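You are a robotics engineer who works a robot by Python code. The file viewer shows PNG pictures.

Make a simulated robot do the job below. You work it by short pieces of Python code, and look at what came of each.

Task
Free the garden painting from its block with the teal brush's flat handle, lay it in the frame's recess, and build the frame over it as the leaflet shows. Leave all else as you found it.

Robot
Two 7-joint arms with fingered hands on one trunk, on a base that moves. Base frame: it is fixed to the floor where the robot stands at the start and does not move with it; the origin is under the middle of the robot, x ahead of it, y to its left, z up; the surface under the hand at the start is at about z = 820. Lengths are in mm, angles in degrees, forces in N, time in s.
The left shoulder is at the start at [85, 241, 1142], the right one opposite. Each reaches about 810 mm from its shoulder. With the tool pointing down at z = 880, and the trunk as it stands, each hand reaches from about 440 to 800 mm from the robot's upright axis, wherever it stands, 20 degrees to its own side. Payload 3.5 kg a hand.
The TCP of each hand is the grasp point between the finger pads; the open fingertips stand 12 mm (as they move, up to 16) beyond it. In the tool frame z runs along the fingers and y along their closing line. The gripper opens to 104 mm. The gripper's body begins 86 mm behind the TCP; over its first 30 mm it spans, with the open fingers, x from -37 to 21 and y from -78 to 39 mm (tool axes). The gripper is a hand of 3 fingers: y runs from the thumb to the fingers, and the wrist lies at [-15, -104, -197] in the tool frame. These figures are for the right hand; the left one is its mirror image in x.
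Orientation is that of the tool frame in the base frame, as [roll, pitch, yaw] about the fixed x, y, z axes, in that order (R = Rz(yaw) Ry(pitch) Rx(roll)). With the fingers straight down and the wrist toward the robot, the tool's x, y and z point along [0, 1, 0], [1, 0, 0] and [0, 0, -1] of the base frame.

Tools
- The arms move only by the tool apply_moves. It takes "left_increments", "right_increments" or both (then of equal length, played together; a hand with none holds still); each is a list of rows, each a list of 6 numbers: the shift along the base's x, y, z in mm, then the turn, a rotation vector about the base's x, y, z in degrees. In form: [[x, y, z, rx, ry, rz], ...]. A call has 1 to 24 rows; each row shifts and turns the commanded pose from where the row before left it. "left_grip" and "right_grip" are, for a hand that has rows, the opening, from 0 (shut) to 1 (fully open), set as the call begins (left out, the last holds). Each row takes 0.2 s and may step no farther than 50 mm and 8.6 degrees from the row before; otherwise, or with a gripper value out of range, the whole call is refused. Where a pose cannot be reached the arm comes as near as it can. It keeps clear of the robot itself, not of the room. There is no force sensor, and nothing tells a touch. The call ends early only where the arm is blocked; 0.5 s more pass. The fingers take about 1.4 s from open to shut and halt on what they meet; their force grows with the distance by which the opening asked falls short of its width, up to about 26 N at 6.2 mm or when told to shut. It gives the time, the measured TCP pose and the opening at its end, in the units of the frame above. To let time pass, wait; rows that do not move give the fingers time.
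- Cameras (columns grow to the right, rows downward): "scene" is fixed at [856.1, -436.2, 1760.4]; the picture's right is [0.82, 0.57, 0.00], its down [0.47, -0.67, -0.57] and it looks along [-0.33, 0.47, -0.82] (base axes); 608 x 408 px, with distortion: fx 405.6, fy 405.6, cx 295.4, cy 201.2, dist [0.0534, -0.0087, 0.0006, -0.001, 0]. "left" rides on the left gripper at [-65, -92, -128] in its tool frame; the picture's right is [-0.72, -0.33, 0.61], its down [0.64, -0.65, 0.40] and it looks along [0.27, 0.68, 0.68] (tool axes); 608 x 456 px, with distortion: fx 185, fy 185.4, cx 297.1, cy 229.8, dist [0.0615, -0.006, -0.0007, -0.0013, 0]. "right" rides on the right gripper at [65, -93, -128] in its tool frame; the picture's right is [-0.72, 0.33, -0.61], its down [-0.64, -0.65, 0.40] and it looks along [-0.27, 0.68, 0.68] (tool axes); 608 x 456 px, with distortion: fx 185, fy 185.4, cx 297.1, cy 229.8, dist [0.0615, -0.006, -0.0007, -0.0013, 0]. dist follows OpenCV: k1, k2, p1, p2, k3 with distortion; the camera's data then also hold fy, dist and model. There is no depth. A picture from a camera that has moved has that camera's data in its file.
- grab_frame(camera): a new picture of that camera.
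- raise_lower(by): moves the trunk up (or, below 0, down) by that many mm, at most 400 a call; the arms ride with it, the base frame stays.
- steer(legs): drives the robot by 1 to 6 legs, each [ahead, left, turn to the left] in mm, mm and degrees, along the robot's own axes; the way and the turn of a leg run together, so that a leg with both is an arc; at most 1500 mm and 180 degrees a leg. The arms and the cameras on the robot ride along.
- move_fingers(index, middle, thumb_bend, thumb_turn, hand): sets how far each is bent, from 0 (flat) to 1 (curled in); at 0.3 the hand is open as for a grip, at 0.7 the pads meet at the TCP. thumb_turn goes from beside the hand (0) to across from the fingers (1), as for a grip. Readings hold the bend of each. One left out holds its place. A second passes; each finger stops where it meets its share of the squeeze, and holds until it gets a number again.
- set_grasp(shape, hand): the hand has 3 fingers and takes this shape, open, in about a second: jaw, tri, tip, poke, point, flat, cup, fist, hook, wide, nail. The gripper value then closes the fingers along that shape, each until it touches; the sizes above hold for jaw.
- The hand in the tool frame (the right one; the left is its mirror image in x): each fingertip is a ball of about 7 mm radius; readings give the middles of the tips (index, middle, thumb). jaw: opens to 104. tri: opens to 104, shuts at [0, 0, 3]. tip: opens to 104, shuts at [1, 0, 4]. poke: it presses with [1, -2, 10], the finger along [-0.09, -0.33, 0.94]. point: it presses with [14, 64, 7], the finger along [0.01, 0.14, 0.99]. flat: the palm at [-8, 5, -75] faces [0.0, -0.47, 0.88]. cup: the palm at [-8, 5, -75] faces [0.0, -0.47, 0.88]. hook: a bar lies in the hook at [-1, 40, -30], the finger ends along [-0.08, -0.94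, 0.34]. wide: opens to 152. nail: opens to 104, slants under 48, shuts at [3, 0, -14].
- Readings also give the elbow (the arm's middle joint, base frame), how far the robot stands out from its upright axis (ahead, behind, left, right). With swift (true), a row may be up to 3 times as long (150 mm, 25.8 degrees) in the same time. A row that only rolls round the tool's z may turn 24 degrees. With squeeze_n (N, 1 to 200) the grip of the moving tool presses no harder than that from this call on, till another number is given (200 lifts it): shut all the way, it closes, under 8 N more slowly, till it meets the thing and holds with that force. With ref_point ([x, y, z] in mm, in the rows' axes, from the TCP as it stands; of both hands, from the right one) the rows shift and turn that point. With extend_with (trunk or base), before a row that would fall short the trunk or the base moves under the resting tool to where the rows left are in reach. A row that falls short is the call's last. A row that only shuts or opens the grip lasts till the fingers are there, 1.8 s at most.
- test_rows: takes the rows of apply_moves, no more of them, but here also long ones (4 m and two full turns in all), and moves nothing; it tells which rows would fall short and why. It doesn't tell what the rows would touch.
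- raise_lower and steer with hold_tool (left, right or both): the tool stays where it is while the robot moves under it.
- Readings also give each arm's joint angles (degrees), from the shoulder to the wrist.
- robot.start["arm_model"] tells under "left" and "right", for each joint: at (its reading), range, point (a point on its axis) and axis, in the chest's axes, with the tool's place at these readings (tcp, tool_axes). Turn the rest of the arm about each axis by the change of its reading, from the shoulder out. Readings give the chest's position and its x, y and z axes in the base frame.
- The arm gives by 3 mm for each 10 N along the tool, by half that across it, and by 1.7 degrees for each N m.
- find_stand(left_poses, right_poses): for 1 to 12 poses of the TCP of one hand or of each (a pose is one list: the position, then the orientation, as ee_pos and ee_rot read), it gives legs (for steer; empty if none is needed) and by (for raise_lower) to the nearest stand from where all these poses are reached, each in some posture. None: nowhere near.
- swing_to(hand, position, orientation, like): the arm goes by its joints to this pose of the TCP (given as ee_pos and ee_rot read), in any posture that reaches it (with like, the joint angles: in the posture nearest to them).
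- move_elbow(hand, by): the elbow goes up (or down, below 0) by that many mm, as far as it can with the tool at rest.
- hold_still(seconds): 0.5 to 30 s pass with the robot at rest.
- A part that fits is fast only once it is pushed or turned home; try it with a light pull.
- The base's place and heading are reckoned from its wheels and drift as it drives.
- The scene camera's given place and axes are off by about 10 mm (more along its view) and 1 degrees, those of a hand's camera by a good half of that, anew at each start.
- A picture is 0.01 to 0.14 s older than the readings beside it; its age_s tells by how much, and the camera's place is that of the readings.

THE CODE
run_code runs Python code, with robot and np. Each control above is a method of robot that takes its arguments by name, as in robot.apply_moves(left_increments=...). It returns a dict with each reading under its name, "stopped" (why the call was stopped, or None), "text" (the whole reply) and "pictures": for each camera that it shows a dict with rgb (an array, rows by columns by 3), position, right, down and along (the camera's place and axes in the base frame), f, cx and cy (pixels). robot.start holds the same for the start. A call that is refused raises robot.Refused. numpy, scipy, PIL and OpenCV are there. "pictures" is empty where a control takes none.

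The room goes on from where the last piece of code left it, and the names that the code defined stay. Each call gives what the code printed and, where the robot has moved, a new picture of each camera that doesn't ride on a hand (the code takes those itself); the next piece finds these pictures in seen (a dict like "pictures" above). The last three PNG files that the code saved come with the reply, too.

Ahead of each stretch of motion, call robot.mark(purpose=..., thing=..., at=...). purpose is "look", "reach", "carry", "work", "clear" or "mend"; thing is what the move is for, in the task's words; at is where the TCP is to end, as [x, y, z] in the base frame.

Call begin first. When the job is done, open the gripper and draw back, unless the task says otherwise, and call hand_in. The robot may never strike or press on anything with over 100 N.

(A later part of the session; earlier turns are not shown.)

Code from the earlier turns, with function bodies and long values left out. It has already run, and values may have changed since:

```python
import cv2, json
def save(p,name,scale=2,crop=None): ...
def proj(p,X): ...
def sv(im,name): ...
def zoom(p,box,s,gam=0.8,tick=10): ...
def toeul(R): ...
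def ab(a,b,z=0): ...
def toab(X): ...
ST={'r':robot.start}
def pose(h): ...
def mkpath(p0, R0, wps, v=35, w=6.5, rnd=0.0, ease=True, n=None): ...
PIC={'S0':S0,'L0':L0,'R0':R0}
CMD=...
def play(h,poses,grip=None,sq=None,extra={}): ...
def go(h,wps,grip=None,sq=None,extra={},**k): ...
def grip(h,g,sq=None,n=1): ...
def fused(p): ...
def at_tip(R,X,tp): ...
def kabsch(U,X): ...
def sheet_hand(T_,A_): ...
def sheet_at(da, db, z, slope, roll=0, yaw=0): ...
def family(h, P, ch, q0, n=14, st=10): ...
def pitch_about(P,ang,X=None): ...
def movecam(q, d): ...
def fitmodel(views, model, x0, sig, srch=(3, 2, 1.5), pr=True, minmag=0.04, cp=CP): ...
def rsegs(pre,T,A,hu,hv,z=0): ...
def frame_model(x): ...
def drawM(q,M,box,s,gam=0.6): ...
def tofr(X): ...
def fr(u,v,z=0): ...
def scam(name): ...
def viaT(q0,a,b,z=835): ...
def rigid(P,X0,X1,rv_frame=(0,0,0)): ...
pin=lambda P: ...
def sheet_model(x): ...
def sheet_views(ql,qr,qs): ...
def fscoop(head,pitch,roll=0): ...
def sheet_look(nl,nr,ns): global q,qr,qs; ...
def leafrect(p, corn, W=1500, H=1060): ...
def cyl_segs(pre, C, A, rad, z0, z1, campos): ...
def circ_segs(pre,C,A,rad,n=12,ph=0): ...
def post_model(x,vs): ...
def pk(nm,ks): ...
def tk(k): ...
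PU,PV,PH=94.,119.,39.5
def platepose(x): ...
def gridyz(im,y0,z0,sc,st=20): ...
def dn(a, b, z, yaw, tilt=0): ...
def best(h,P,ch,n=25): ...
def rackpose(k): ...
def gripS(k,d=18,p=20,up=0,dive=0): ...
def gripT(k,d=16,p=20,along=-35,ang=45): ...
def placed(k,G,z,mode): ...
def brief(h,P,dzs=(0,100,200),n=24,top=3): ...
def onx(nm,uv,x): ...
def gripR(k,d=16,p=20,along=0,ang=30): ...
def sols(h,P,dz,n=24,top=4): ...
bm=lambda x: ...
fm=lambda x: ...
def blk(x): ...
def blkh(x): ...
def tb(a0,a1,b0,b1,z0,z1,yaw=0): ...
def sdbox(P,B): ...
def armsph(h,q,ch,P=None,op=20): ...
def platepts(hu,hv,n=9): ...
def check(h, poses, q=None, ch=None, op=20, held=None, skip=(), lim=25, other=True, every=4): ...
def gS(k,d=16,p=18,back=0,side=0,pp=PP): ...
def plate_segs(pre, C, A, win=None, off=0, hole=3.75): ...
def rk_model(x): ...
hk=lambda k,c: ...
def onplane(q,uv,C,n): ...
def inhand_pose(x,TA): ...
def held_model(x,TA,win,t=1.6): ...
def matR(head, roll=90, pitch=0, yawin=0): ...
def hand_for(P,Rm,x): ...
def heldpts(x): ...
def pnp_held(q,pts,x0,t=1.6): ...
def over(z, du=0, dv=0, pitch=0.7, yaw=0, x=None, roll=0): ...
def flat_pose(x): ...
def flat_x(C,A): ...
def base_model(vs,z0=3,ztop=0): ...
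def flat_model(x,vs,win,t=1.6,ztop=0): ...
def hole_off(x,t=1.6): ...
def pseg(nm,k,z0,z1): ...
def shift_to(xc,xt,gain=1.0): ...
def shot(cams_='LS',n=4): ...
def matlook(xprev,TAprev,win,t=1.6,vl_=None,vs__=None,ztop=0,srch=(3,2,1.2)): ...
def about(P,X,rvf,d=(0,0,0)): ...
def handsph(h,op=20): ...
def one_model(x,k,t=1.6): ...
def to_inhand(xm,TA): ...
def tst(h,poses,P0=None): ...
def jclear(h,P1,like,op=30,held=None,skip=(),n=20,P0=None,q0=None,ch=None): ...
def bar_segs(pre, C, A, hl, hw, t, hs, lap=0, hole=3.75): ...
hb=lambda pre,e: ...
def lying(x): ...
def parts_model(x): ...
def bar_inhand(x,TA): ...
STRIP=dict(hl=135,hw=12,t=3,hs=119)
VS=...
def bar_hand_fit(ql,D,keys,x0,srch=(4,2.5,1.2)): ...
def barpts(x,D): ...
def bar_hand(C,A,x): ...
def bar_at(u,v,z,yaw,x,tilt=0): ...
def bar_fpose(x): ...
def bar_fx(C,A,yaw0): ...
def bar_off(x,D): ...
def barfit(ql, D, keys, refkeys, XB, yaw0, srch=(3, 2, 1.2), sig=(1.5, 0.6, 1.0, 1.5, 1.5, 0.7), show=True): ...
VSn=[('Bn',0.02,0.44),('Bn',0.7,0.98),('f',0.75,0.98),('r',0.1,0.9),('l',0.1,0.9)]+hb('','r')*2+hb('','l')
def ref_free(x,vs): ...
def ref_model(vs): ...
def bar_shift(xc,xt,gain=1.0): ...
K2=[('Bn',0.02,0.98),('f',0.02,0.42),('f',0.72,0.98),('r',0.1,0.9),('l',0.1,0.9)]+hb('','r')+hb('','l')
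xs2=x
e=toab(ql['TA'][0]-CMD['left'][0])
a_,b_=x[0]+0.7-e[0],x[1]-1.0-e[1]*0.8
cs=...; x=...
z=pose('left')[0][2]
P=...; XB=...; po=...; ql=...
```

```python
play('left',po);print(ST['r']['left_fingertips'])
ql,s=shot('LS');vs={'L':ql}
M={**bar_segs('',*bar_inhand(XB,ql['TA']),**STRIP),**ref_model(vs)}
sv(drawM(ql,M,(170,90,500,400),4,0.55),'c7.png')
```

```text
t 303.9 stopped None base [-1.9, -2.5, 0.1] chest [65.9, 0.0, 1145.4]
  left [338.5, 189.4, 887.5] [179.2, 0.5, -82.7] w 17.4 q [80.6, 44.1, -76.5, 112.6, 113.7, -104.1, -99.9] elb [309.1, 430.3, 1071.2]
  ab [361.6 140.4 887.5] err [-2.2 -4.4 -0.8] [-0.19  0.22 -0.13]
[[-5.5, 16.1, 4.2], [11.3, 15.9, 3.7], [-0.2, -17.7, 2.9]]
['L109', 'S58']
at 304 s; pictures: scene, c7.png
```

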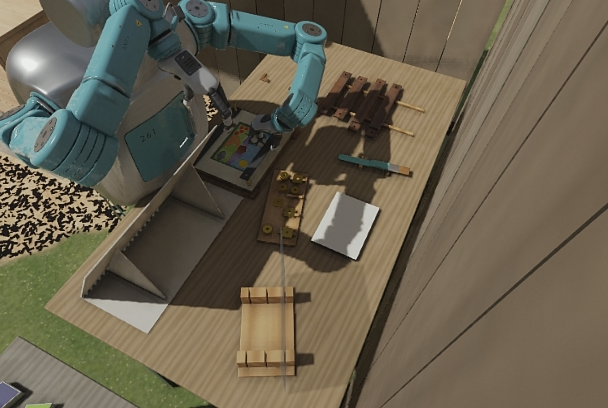

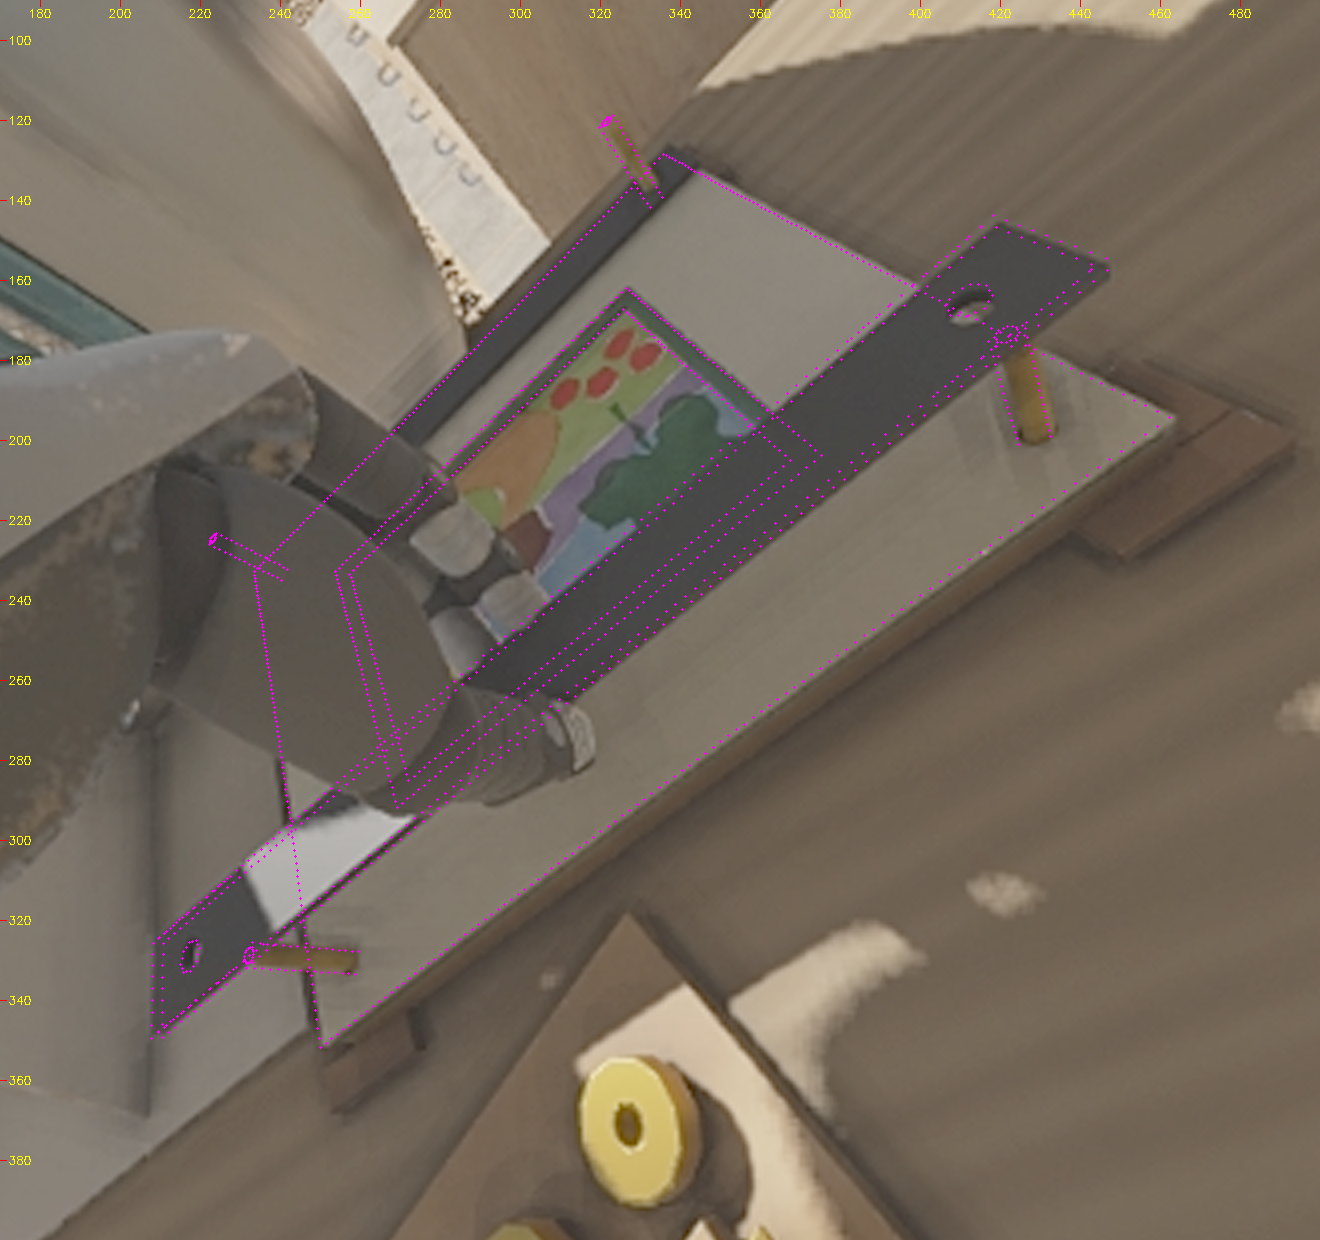

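```python
HANDP=np.array([(0,170),(238,170),(252,180),(288,208),(296,225),(311,238),(311,258),(323,270),(323,288),(296,298),(262,299),(212,270),(203,292),(160,345),(110,420),(70,456),(0,456)],np.int32)
def occl(c,parts=(),hand=HANDP,dil=2.0):
    m=np.zeros((456*4,608*4),np.uint8)
    if hand is not None: cv2.fillPoly(m,[hand*4],1)
    for M in parts:
        Pq=np.concatenate([np.linspace(v[0],v[1],12) for v in M.values()]);u=proj(c,Pq);u=u[u[:,0]>-900]
        cv2.fillConvexPoly(m,cv2.convexHull((u*4).astype(np.int32)),1)
    k=int(dil*4);return cv2.dilate(m,cv2.getStructuringElement(cv2.MORPH_ELLIPSE,(2*k+1,2*k+1)))
def vis(c,M,keys,mask,minpx=5,n=120):
    out=[]
    for k in keys:
        k,f0,f1=(k,0.03,0.97) if isinstance(k,str) else k
        f=np.linspace(f0,f1,n);u=proj(c,M[k][0]+(M[k][1]-M[k][0])*f[:,None])
        ok=(u[:,0]>5)&(u[:,0]<602)&(u[:,1]>5)&(u[:,1]<450);ok[ok]=mask[(u[ok,1]*4).astype(int),(u[ok,0]*4).astype(int)]==0
        i=0
        while i<n:
            if not ok[i]: i+=1;continue
            j=i
            while j+1<n and ok[j+1]: j+=1
            if np.linalg.norm(u[j]-u[i])>=minpx: out.append((k,float(f[i]),float(f[j])))
            i=j+1
    return out
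def showkeys(c,M,keys):
    o={}
    for i,k in enumerate(keys):
        if isinstance(k,str): o[i]=M[k]
        else: P0,P1=M[k[0]][:2];o[i]=(P0+(P1-P0)*k[1],P0+(P1-P0)*k[2])
    return o
Mb=bar_segs('',*bar_inhand(XB,ql['TA']),**STRIP);Mr=ref_model(vs)
RF_all=['oF',('oL',0.03,0.97),'oR','wL','wN','gL','gN']+pseg('L','FL',7,38)*2+pseg('L','FR',7,38)*2+pseg('L','NL',10,38)
RF=vis(ql,Mr,RF_all,occl(ql,[Mb]));print([(k[0],round(k[1],2),round(k[2],2)) for k in RF])
XB,xf=barfit(ql,STRIP,VSn,RF,XB,180)
```

```text
[('oF', 0.03, 0.97), ('oL', 0.03, 0.65), ('oL', 0.84, 0.97), ('oR', 0.85, 0.97), ('wL', 0.03, 0.76), ('wN', 0.46, 0.97), ('gL', 0.03, 0.78), ('gN', 0.47, 0.97), ('LFLa', 0.17, 0.87), ('LFLb', 0.17, 0.74), ('LFLa', 0.17, 0.87), ('LFLb', 0.17, 0.74), ('LFRa', 0.17, 0.68), ('LFRb', 0.17, 0.87), ('LFRa', 0.17, 0.68), ('LFRb', 0.17, 0.87), ('LNLa', 0.25, 0.95), ('LNLb', 0.25, 0.95)]
x [0.0]
sd [1.0]
    left [-0.53, -0.38, 0.54, -0.05, 0.02, 0.21] [-0.05, 0.06, 0.11, -0.23, -0.04, 0.56, -0.15, -0.39, 0.03, 0.03, 0.03, 0.03, -0.38, -0.32, -0.38, -0.32, -0.03, -0.01]
x [2.29, -1.13, 1.6, 0.02, 0.77, -0.65]
sd [0.46, 0.25, 0.35, 0.84, 0.29, 0.21]
    left [-0.0, 0.0, 0.0, -0.0, 0.0, -0.0] [0.0, 0.08, -0.02, -0.12, 0.11, -0.53, 0.45, -0.24, -0.19, -0.04, 0.22, -0.11, -0.37, -0.53, 0.45, -0.24, -0.19, -0.04, 0.22, -0.11, -0.37, -0.21, 0.12, 0.27, 0.63, 0.45, 0.8, 0.52, -0.53]
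pose [92.71, -5.3, 887.7, 179.81, 0.28, -0.75]
holes - posts (u,v,gap) {'FL': [-0.9, -5.3, 11.5], 'FR': [-1.7, -5.3, 12.7]}
at 304 s; pictures: L109.png
```

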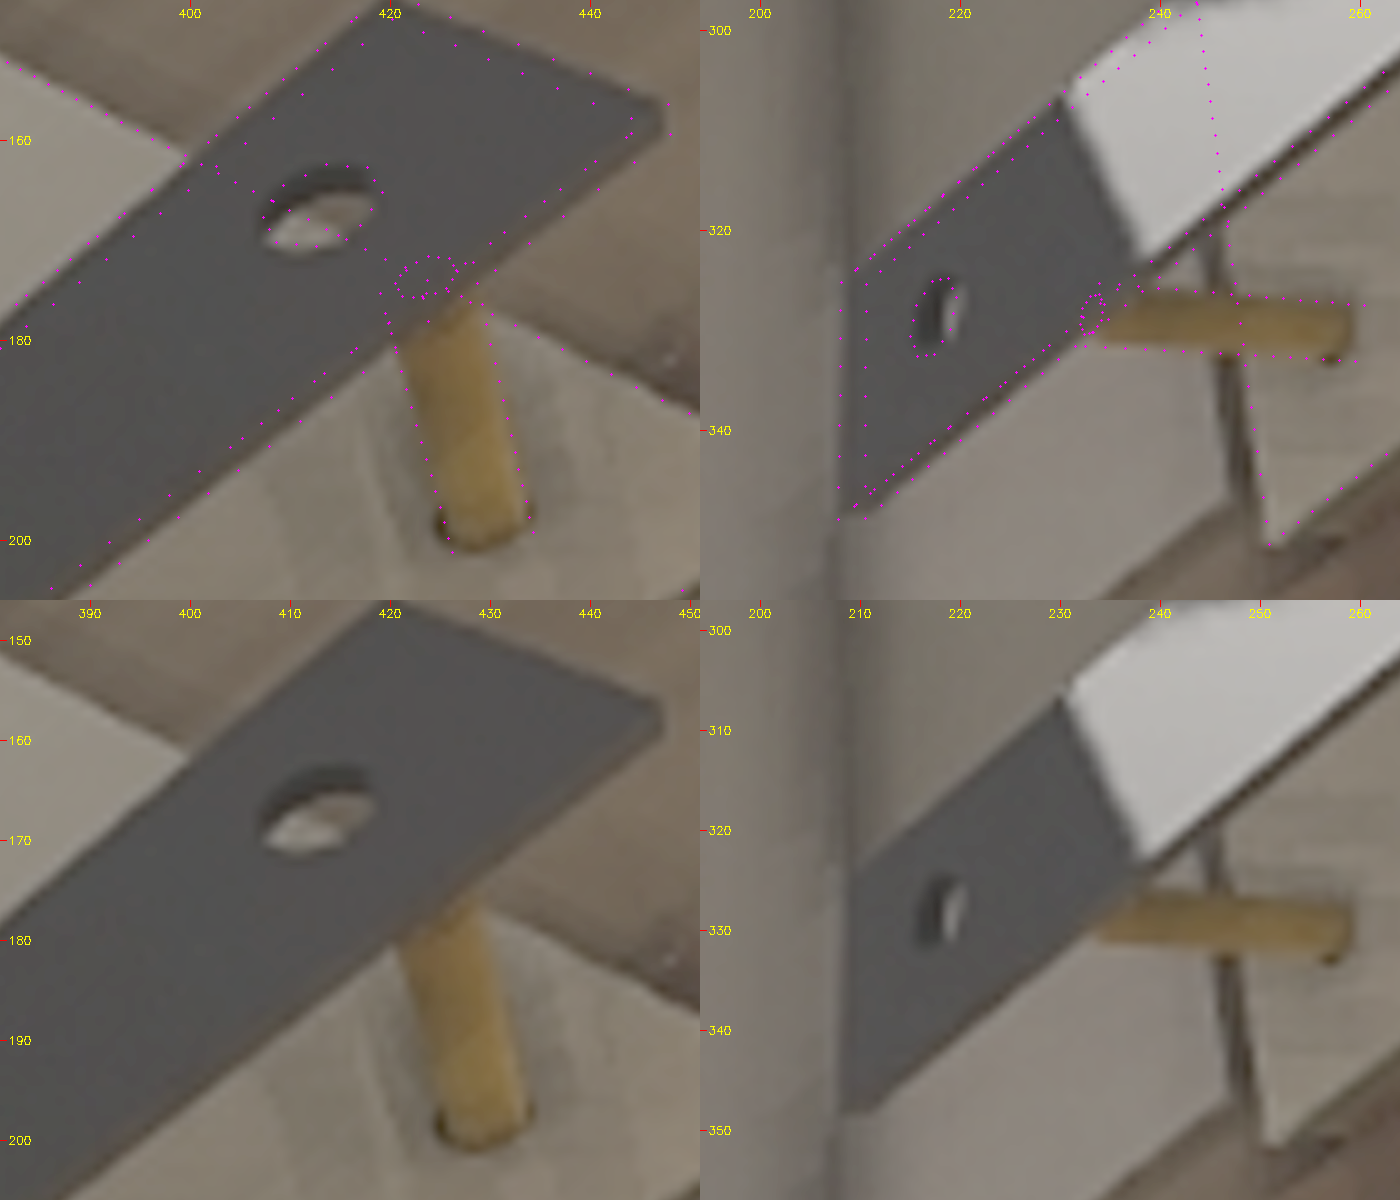

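```python
Pn=bar_shift(xf,[PU,-0.7,878.5,180,0,xf[5]]);go('left',[Pn],v=6)
ql,=shot('L');Mb=bar_segs('',*bar_inhand(XB,ql['TA']),**STRIP);RF=vis(ql,ref_model({'L':ql}),RF_all,occl(ql,[Mb]))
XB,xf=barfit(ql,STRIP,VSn,RF,XB,180)
```

```text
t 305.1 stopped None base [-1.9, -2.5, 0.1] chest [66.1, -0.1, 1145.4]
  left [341.2, 196.2, 878.3] [179.5, 1.1, -82.6] w 17.4 q [79.7, 44.5, -77.1, 111.9, 112.2, -104.3, -101.0] elb [306.0, 432.4, 1064.6]
  ab [365.2 146.8 878.3] err [ 0.1 -2.7 -0.8] [ 0.13 -0.08 -0.23]
['L110']
x [0.0]
sd [1.0]
    left [-0.69, -0.58, 0.6, 0.01, 0.07, 0.16] [0.06, -0.07, 0.01, 0.12, 0.03, 0.04, -0.04, 0.52, 0.01, -0.53, -0.01, -0.01, -0.18, -0.18, 0.1, -0.04]
x [2.8, -1.23, 1.34, -0.6, 0.5, -0.49]
sd [0.46, 0.26, 0.36, 0.82, 0.29, 0.21]
    left [-0.0, 0.0, -0.0, 0.0, 0.0, -0.0] [0.04, 0.04, 0.01, -0.06, 0.08, -0.35, 0.07, 0.42, 0.24, -0.18, 0.2, -0.07, -0.16, -0.35, 0.07, 0.42, 0.24, -0.18, 0.2, -0.07, -0.16, -0.2, 0.11, 0.36, 0.58, 0.36, 0.75, 0.71, -0.53]
pose [95.46, -0.3, 878.35, 179.56, -0.67, -1.16]
holes - posts (u,v,gap) {'FL': [2.3, -0.3, 4.1], 'FR': [0.5, -0.3, 1.4]}
at 305 s; pictures: scene, L110.png
```

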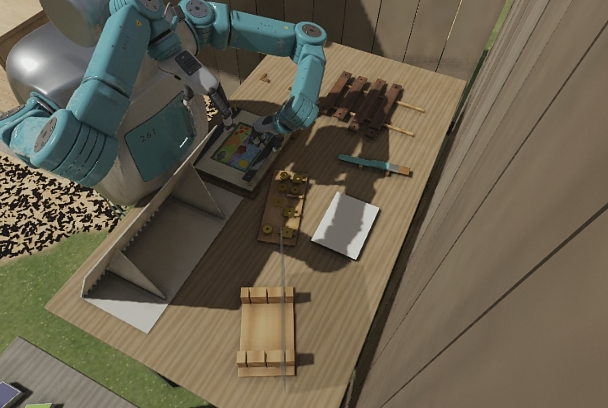

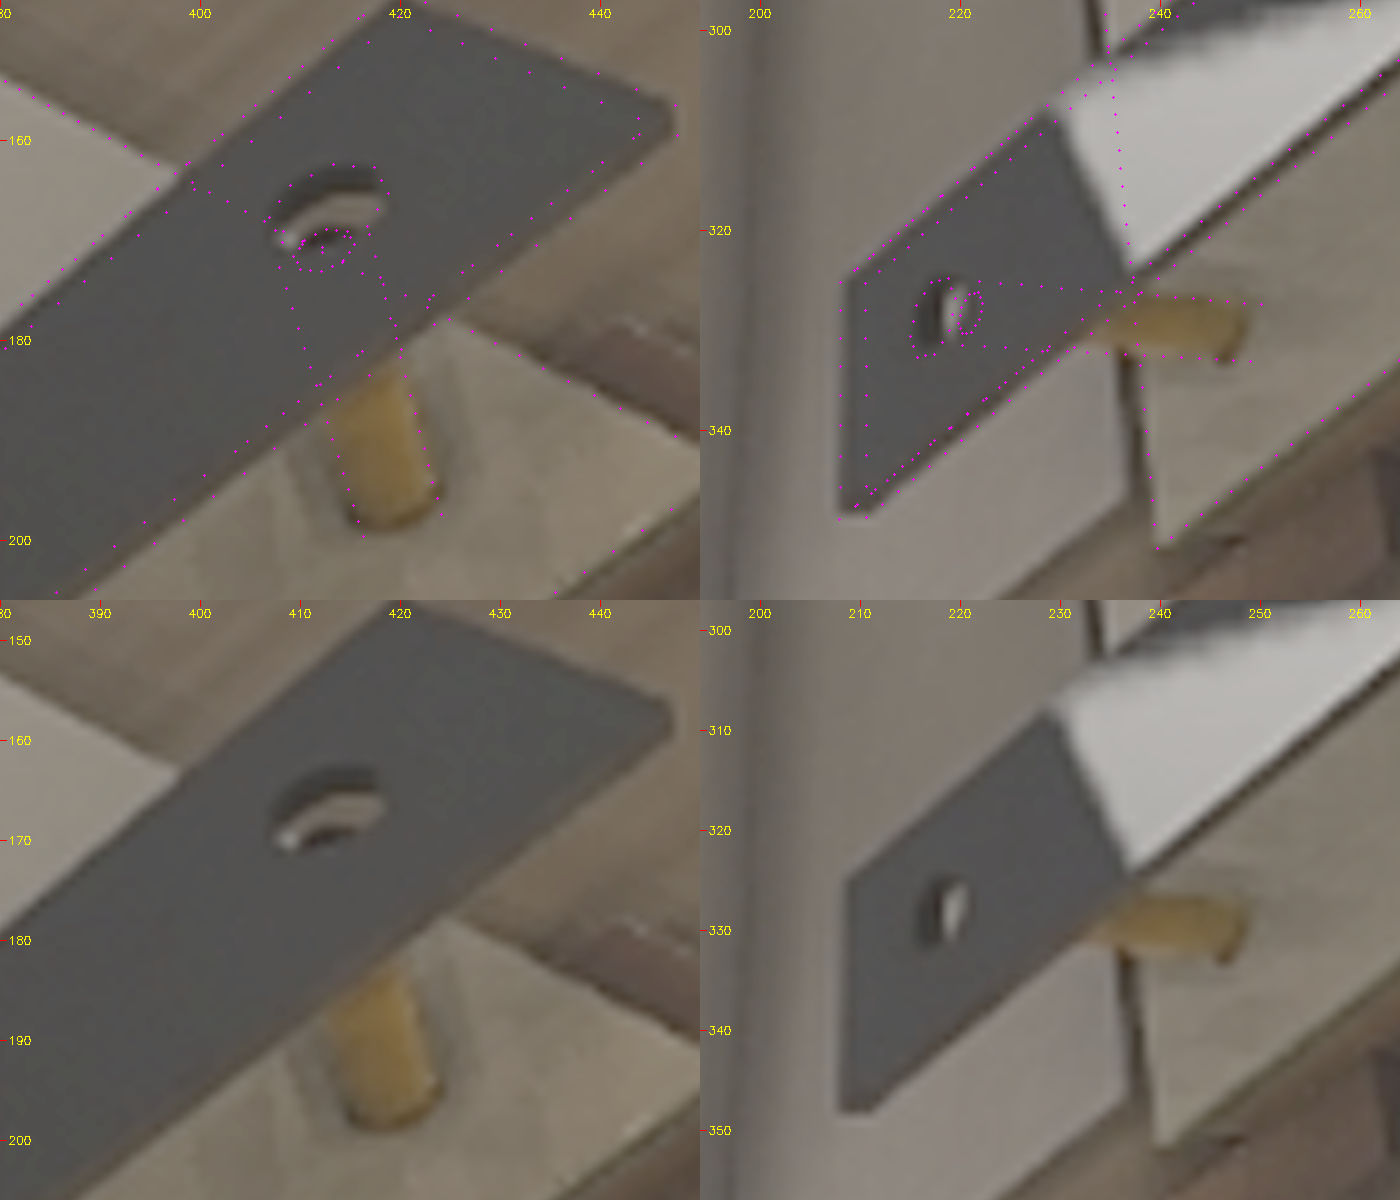

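```python
s,qr=shot('SR',8)
M={**bar_segs('',*bar_fpose(xf),**STRIP),**{k:v for k,v in ref_model({'S':s}).items()}}
u=proj(s,[fr(PU,0,20)])[0].astype(int);u2=proj(qr,[fr(PU,0,20)])[0].astype(int);print(u,u2)
sv(np.hstack([drawM(s,M,(u[0]-45,u[1]-45,u[0]+45,u[1]+45),8,0.5),zoom(s,(u[0]-45,u[1]-45,u[0]+45,u[1]+45),8,0.5)]),'c8.png')
M={**bar_segs('',*bar_fpose(xf),**STRIP),**{k:v for k,v in ref_model({'S':qr}).items()}}
sv(np.hstack([drawM(qr,M,(max(0,u2[0]-80),u2[1]-70,max(0,u2[0]-80)+180,u2[1]+110),4,0.5),zoom(qr,(max(0,u2[0]-80),u2[1]-70,max(0,u2[0]-80)+180,u2[1]+110),4,0.5)]),'c9.png')
```

```text
['S59', 'R25']
[268 152] [ 94 249]
at 305 s; pictures: c8.png, c9.png
```

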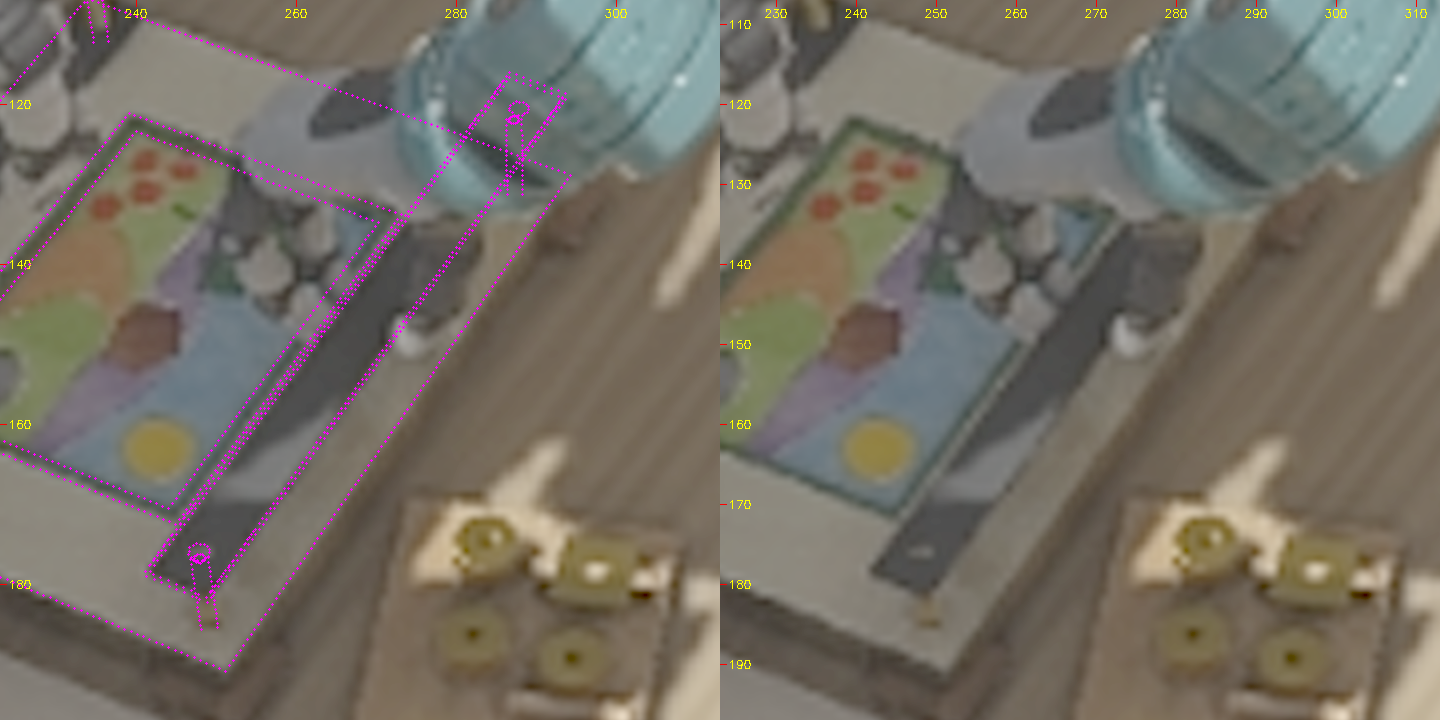

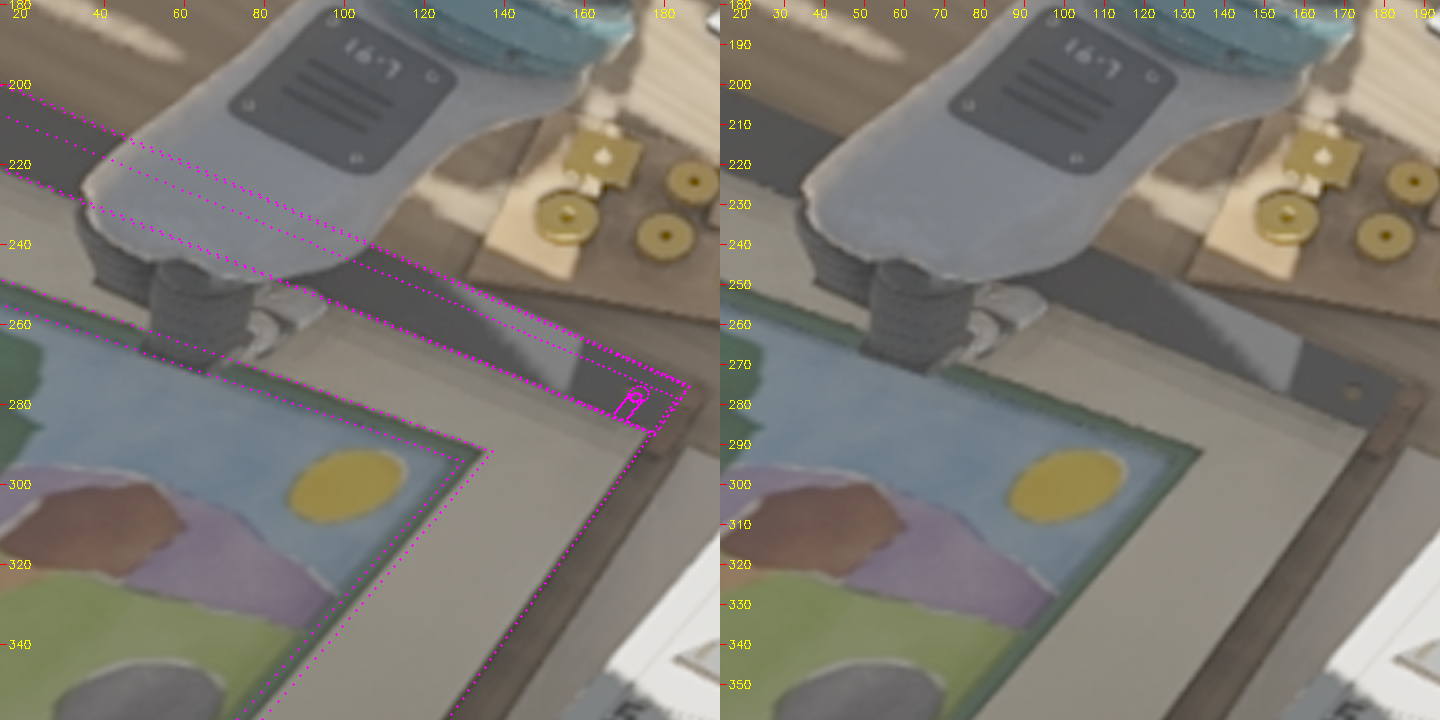

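```python
def joint(views,D,x0,sig=(2,2,2,1,1.5,1.5),srch=(2.5,1.5,1.0)):
    vs={v[0]['cam'][0].upper():v[0] for v in views};DD={k:v for k,v in D.items() if k!='tb'}
    mod=lambda x:{**bar_segs('',*bar_fpose(x),**DD),**ref_model(vs)}
    x,cs=fitmodel(views,mod,x0,sig,srch=srch,minmag=0.03,cp={'left':(1.0,0.15),'right':(2.5,0.4),'scene':(2.0,0.1)});bar_off(x,D);return x,cs,mod(x)
KS=[('Bn',0.53,0.62),('Bn',0.84,0.98),('f',0.36,0.42),('f',0.55,0.72),('f',0.86,0.98),('Bl',0.1,0.9),('oF',0.03,0.85),('oR',0.45,0.97),('wR',0.3,0.95),('wN',0.4,0.95),('wL',0.05,0.3)]
KR=[('Bf',0.03,0.2),('Bf',0.58,0.8),('Bf',0.88,0.97),('n',0.03,0.2),('n',0.6,0.75),('wF',0.03,0.4),('wF',0.65,0.95),('wR',0.05,0.95),('oR',0.05,0.85),('wN',0.05,0.5)]
Mj={**bar_segs('',*bar_fpose(xf),**STRIP),**ref_model({'S':s})}
print({k:np.round(tofr(np.array(Mj[k][:2]))).tolist() for k in ('oF','oR','oL','oN','Bn','f')})
xj,cs,Mj=joint([(ql,VSn+RF,4,0.3),(s,KS,5,0.2),(qr,KR,4,0.3)],STRIP,xf)
sv(np.hstack([drawM(cs[1],showkeys(cs[1],Mj,KS),(u[0]-55,u[1]-45,u[0]+35,u[1]+45),8,0.5),drawM(cs[2],showkeys(cs[2],Mj,KR),(0,170,200,350),4,0.5)]),'c10.png')
```

```text
{'oF': [[110.0, -135.0, 4.0], [110.0, 135.0, 4.0]], 'oR': [[-110.0, -135.0, 4.0], [110.0, -135.0, 4.0]], 'oL': [[-110.0, 135.0, 4.0], [110.0, 135.0, 4.0]], 'oN': [[-110.0, -135.0, 4.0], [-110.0, 135.0, 4.0]], 'Bn': [[108.0, 134.0, 44.0], [106.0, -135.0, 41.0]], 'f': [[85.0, 134.0, 48.0], [82.0, -135.0, 44.0]]}
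x [95.22, 0.04, 877.99, 179.68, -0.48, -1.34]
sd [0.17, 0.27, 0.27, 0.11, 0.15, 0.8]
    left [-0.74, -0.56, 0.54, 0.01, 0.06, 0.16] [0.03, 0.04, 0.03, -0.2, 0.14, -0.39, -0.02, -0.25, 0.23, -0.23, 0.22, -0.1, -0.22, -0.39, -0.02, -0.25, 0.23, -0.23, 0.22, -0.1, -0.22, -0.24, 0.03, 0.23, 0.43, 0.42, 0.79, 0.75, -0.36, 0.08, -0.07, -0.0, 0.1, 0.07, 0.08, -0.03, 0.45, 0.01, -0.51, -0.0, -0.0, -0.06, -0.06, 0.09, -0.05]
    scene [-0.56, 0.47, -0.6, 0.01, -0.02, 0.07] [-0.14, -0.13, 0.16, 0.28, 0.1, 0.05, -0.02, 0.06, -0.11, 0.16, 0.25]
    right [0.3, -0.92, 0.3, -0.13, 0.01, 0.04] [0.09, 0.01, -0.01, -0.17, 0.03, -0.04, -0.11, -0.02, 0.02, 0.03]
holes - posts (u,v,gap) {'FL': [1.8, 0.1, 3.4], 'FR': [0.5, 0.1, 1.4]}
at 305 s; pictures: c10.png
```

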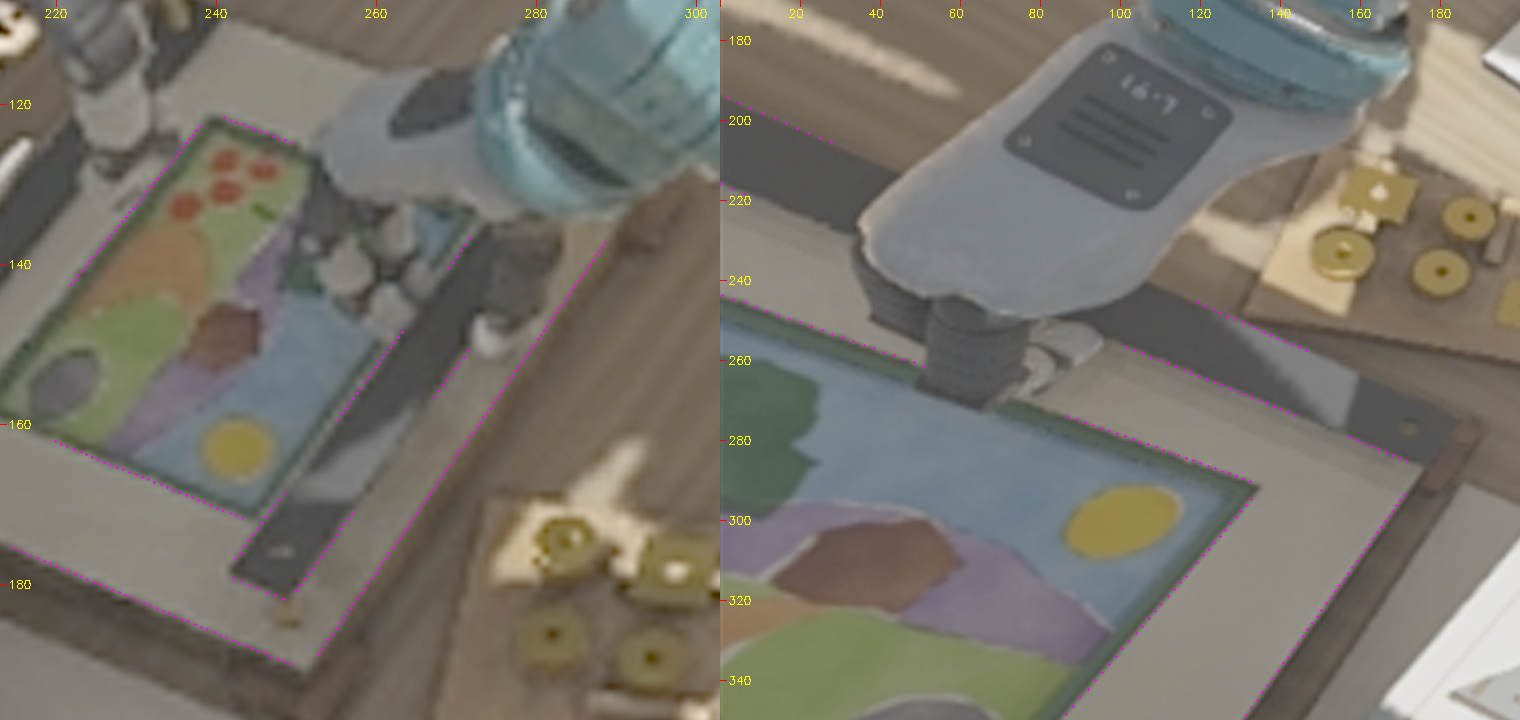

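```python
Pn=bar_shift(xj,[PU+0.1,0,877.0,179.95,-0.3,xj[5]]);Pd=(Pn[0]+[0,0,-3.0],Pn[1]);Pd2=(Pn[0]+[0,0,-6.0],Pn[1])
play('left',[Pn,Pd,Pd2])
ql,=shot('L');Mb=bar_segs('',*bar_inhand(XB,ql['TA']),**STRIP);RF=vis(ql,ref_model({'L':ql}),RF_all,occl(ql,[Mb]))
XB2,xf=barfit(ql,STRIP,VSn,RF,XB,180)
```

```text
t 306.1 stopped None base [-1.9, -2.5, 0.1] chest [66.0, -0.1, 1145.4]
  left [339.4, 195.9, 871.5] [179.6, 0.7, -82.0] w 17.4 q [78.6, 45.0, -77.2, 112.1, 111.1, -103.2, -101.5] elb [305.5, 437.2, 1059.6]
  ab [363.4 146.8 871.5] err [-0.5 -2.7 -0.6] [-0.09 -0.18  0.1 ]
['L111']
x [0.0]
sd [1.0]
    left [-0.17, -0.77, 0.43, -0.03, 0.02, 0.06] [0.0, 0.0, -0.02, 0.09, 0.01, 0.05, -0.08, 0.37, -0.03, -0.67, -0.11, -0.11, -0.55, -0.55, 0.25, -0.33]
x [2.58, -1.25, 1.41, -0.26, 0.65, -0.57]
sd [0.56, 0.25, 0.36, 0.83, 0.34, 0.24]
    left [-0.0, -0.0, 0.0, -0.0, 0.0, -0.0] [0.0, 0.06, -0.03, -0.16, -0.05, 0.76, 0.71, -0.05, 0.09, 0.58, 0.96, 0.67, 0.23, 0.76, 0.71, -0.05, 0.09, 0.58, 0.96, 0.67, 0.23, -0.72, -0.62, 0.65, 1.06, 0.33, 0.19, -0.07, 0.01]
pose [94.31, 0.18, 870.83, 180.16, -0.06, -0.6]
holes - posts (u,v,gap) {'FL': [-0.0, 0.2, -4.6], 'FR': [0.6, 0.2, -4.9]}
at 306 s; pictures: scene, L111.png
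```

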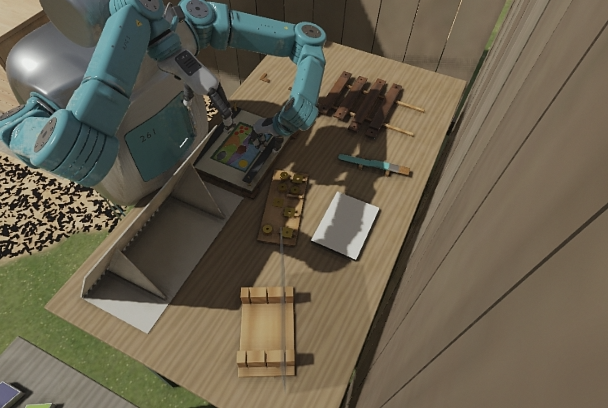

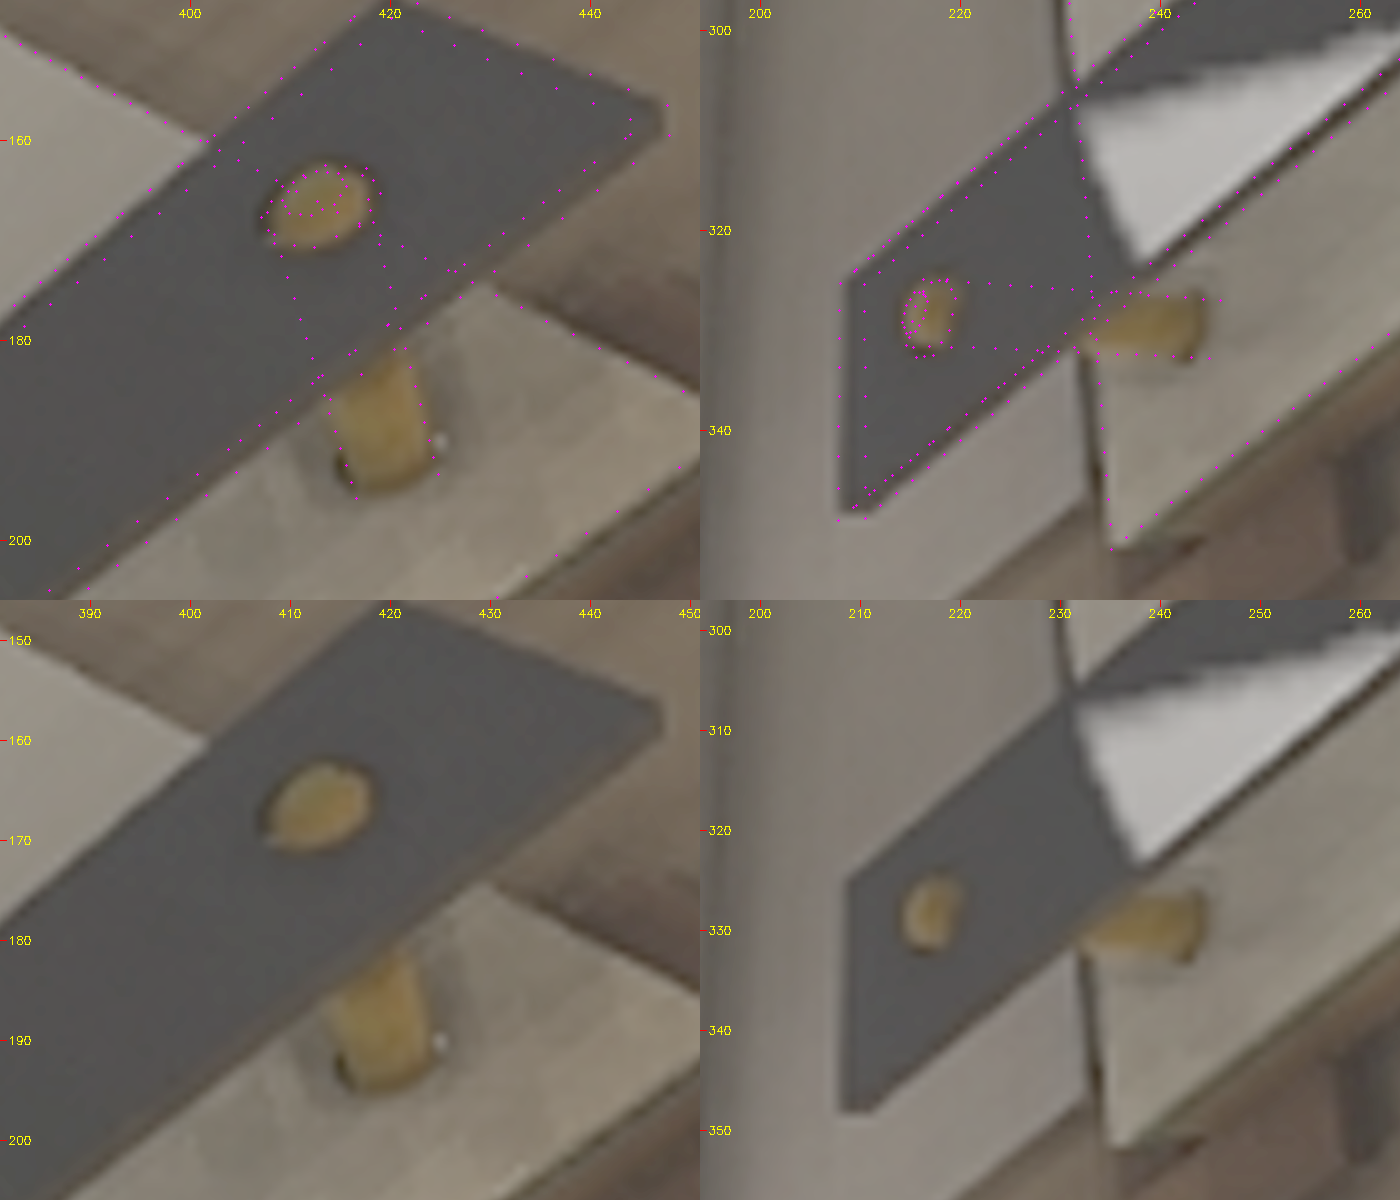

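```python
P=CMD['left'];go('left',[(P[0]+[0,0,-21.5],P[1])],v=5)
ql,=shot('L',3);save(ql,'c11_L.png',3,(180,100,500,380))
ok=abs(pose('left')[0][2]-850)<3
if ok:
    robot.mark(purpose='clear',thing='second dark strip',at=[float(x) for x in np.round(fr(PU,0,75))])
    grip('left',0.29)
    ql,=shot('L',3);save(ql,'c12_L.png',3,(180,100,500,380))
```

```text
t 307.5 stopped None base [-1.9, -2.5, 0.1] chest [66.1, -0.1, 1145.4]
  left [341.4, 195.6, 850.1] [179.6, 0.7, -82.0] w 17.4 q [76.4, 44.4, -78.3, 110.6, 108.2, -101.9, -103.4] elb [303.3, 433.0, 1052.0]
  ab [365.3 146.2 850.1] err [ 1.4 -3.2 -0.5] [-0.09 -0.18  0.1 ]
['L112']
t 309.0 stopped None base [-1.9, -2.5, 0.1] chest [66.1, -0.1, 1145.4]
  left [341.4, 195.6, 850.4] [179.6, 0.7, -82.0] w 27.4 q [76.5, 44.5, -78.3, 110.7, 108.2, -101.9, -103.4] elb [303.3, 433.0, 1052.0]
  ab [365.3 146.2 850.4] err [ 1.4 -3.2 -0.2] [-0.09 -0.18  0.1 ]
  tips [[-5.9, 21.8, 3.8], [10.9, 22.0, 4.4], [-0.2, -24.3, 3.3]] bend [0.58, 0.58, 0.59, 1.0]
['L113']
at 309 s; pictures: scene, c11_L.png, c12_L.png
```

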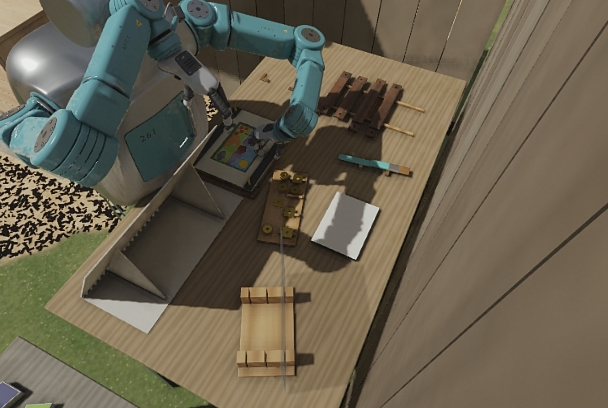

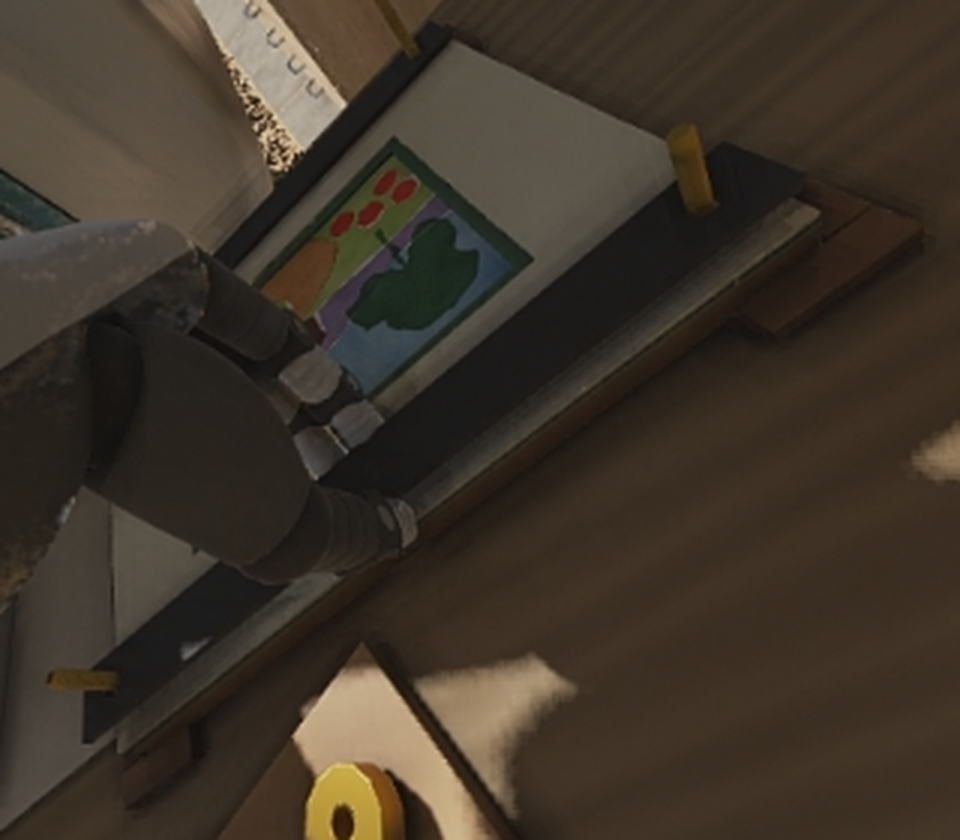

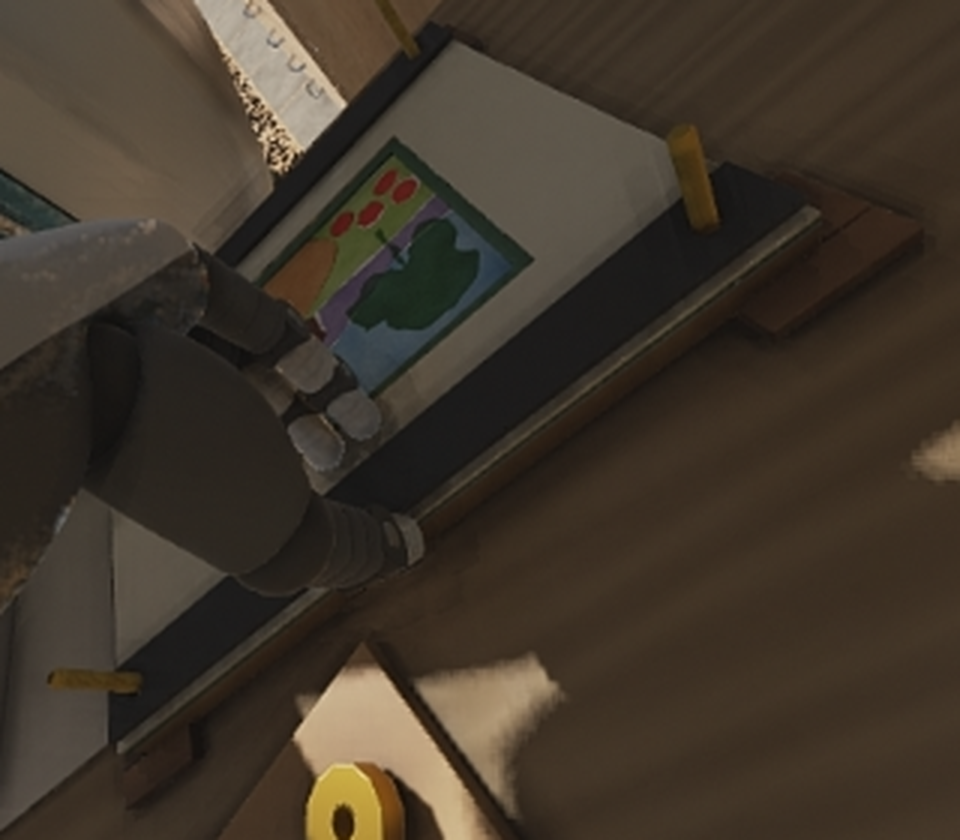

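```python
print([ (k,p['cam']) for k,p in PIC.items() if p['cam']=='right'][:30])
s,qr=shot('SR',8)
sv(zoom(s,(225,235,335,405),7,0.7),'c13.png')
q0=fused(PIC['R25']);save(q0,'c14.png',2.4)
```

```text
[('R0', 'right'), ('R1', 'right'), ('R2', 'right'), ('R3', 'right'), ('R4', 'right'), ('R5', 'right'), ('R6', 'right'), ('R7', 'right'), ('R8', 'right'), ('R9', 'right'), ('R10', 'right'), ('R11', 'right'), ('R12', 'right'), ('R13', 'right'), ('R14', 'right'), ('R15', 'right'), ('R16', 'right'), ('R17', 'right'), ('R18', 'right'), ('R19', 'right'), ('R20', 'right'), ('R21', 'right'), ('R22', 'right'), ('R23', 'right'), ('R24', 'right'), ('R25', 'right')]
['S60', 'R26']
at 309 s; pictures: c13.png, c14.png
```

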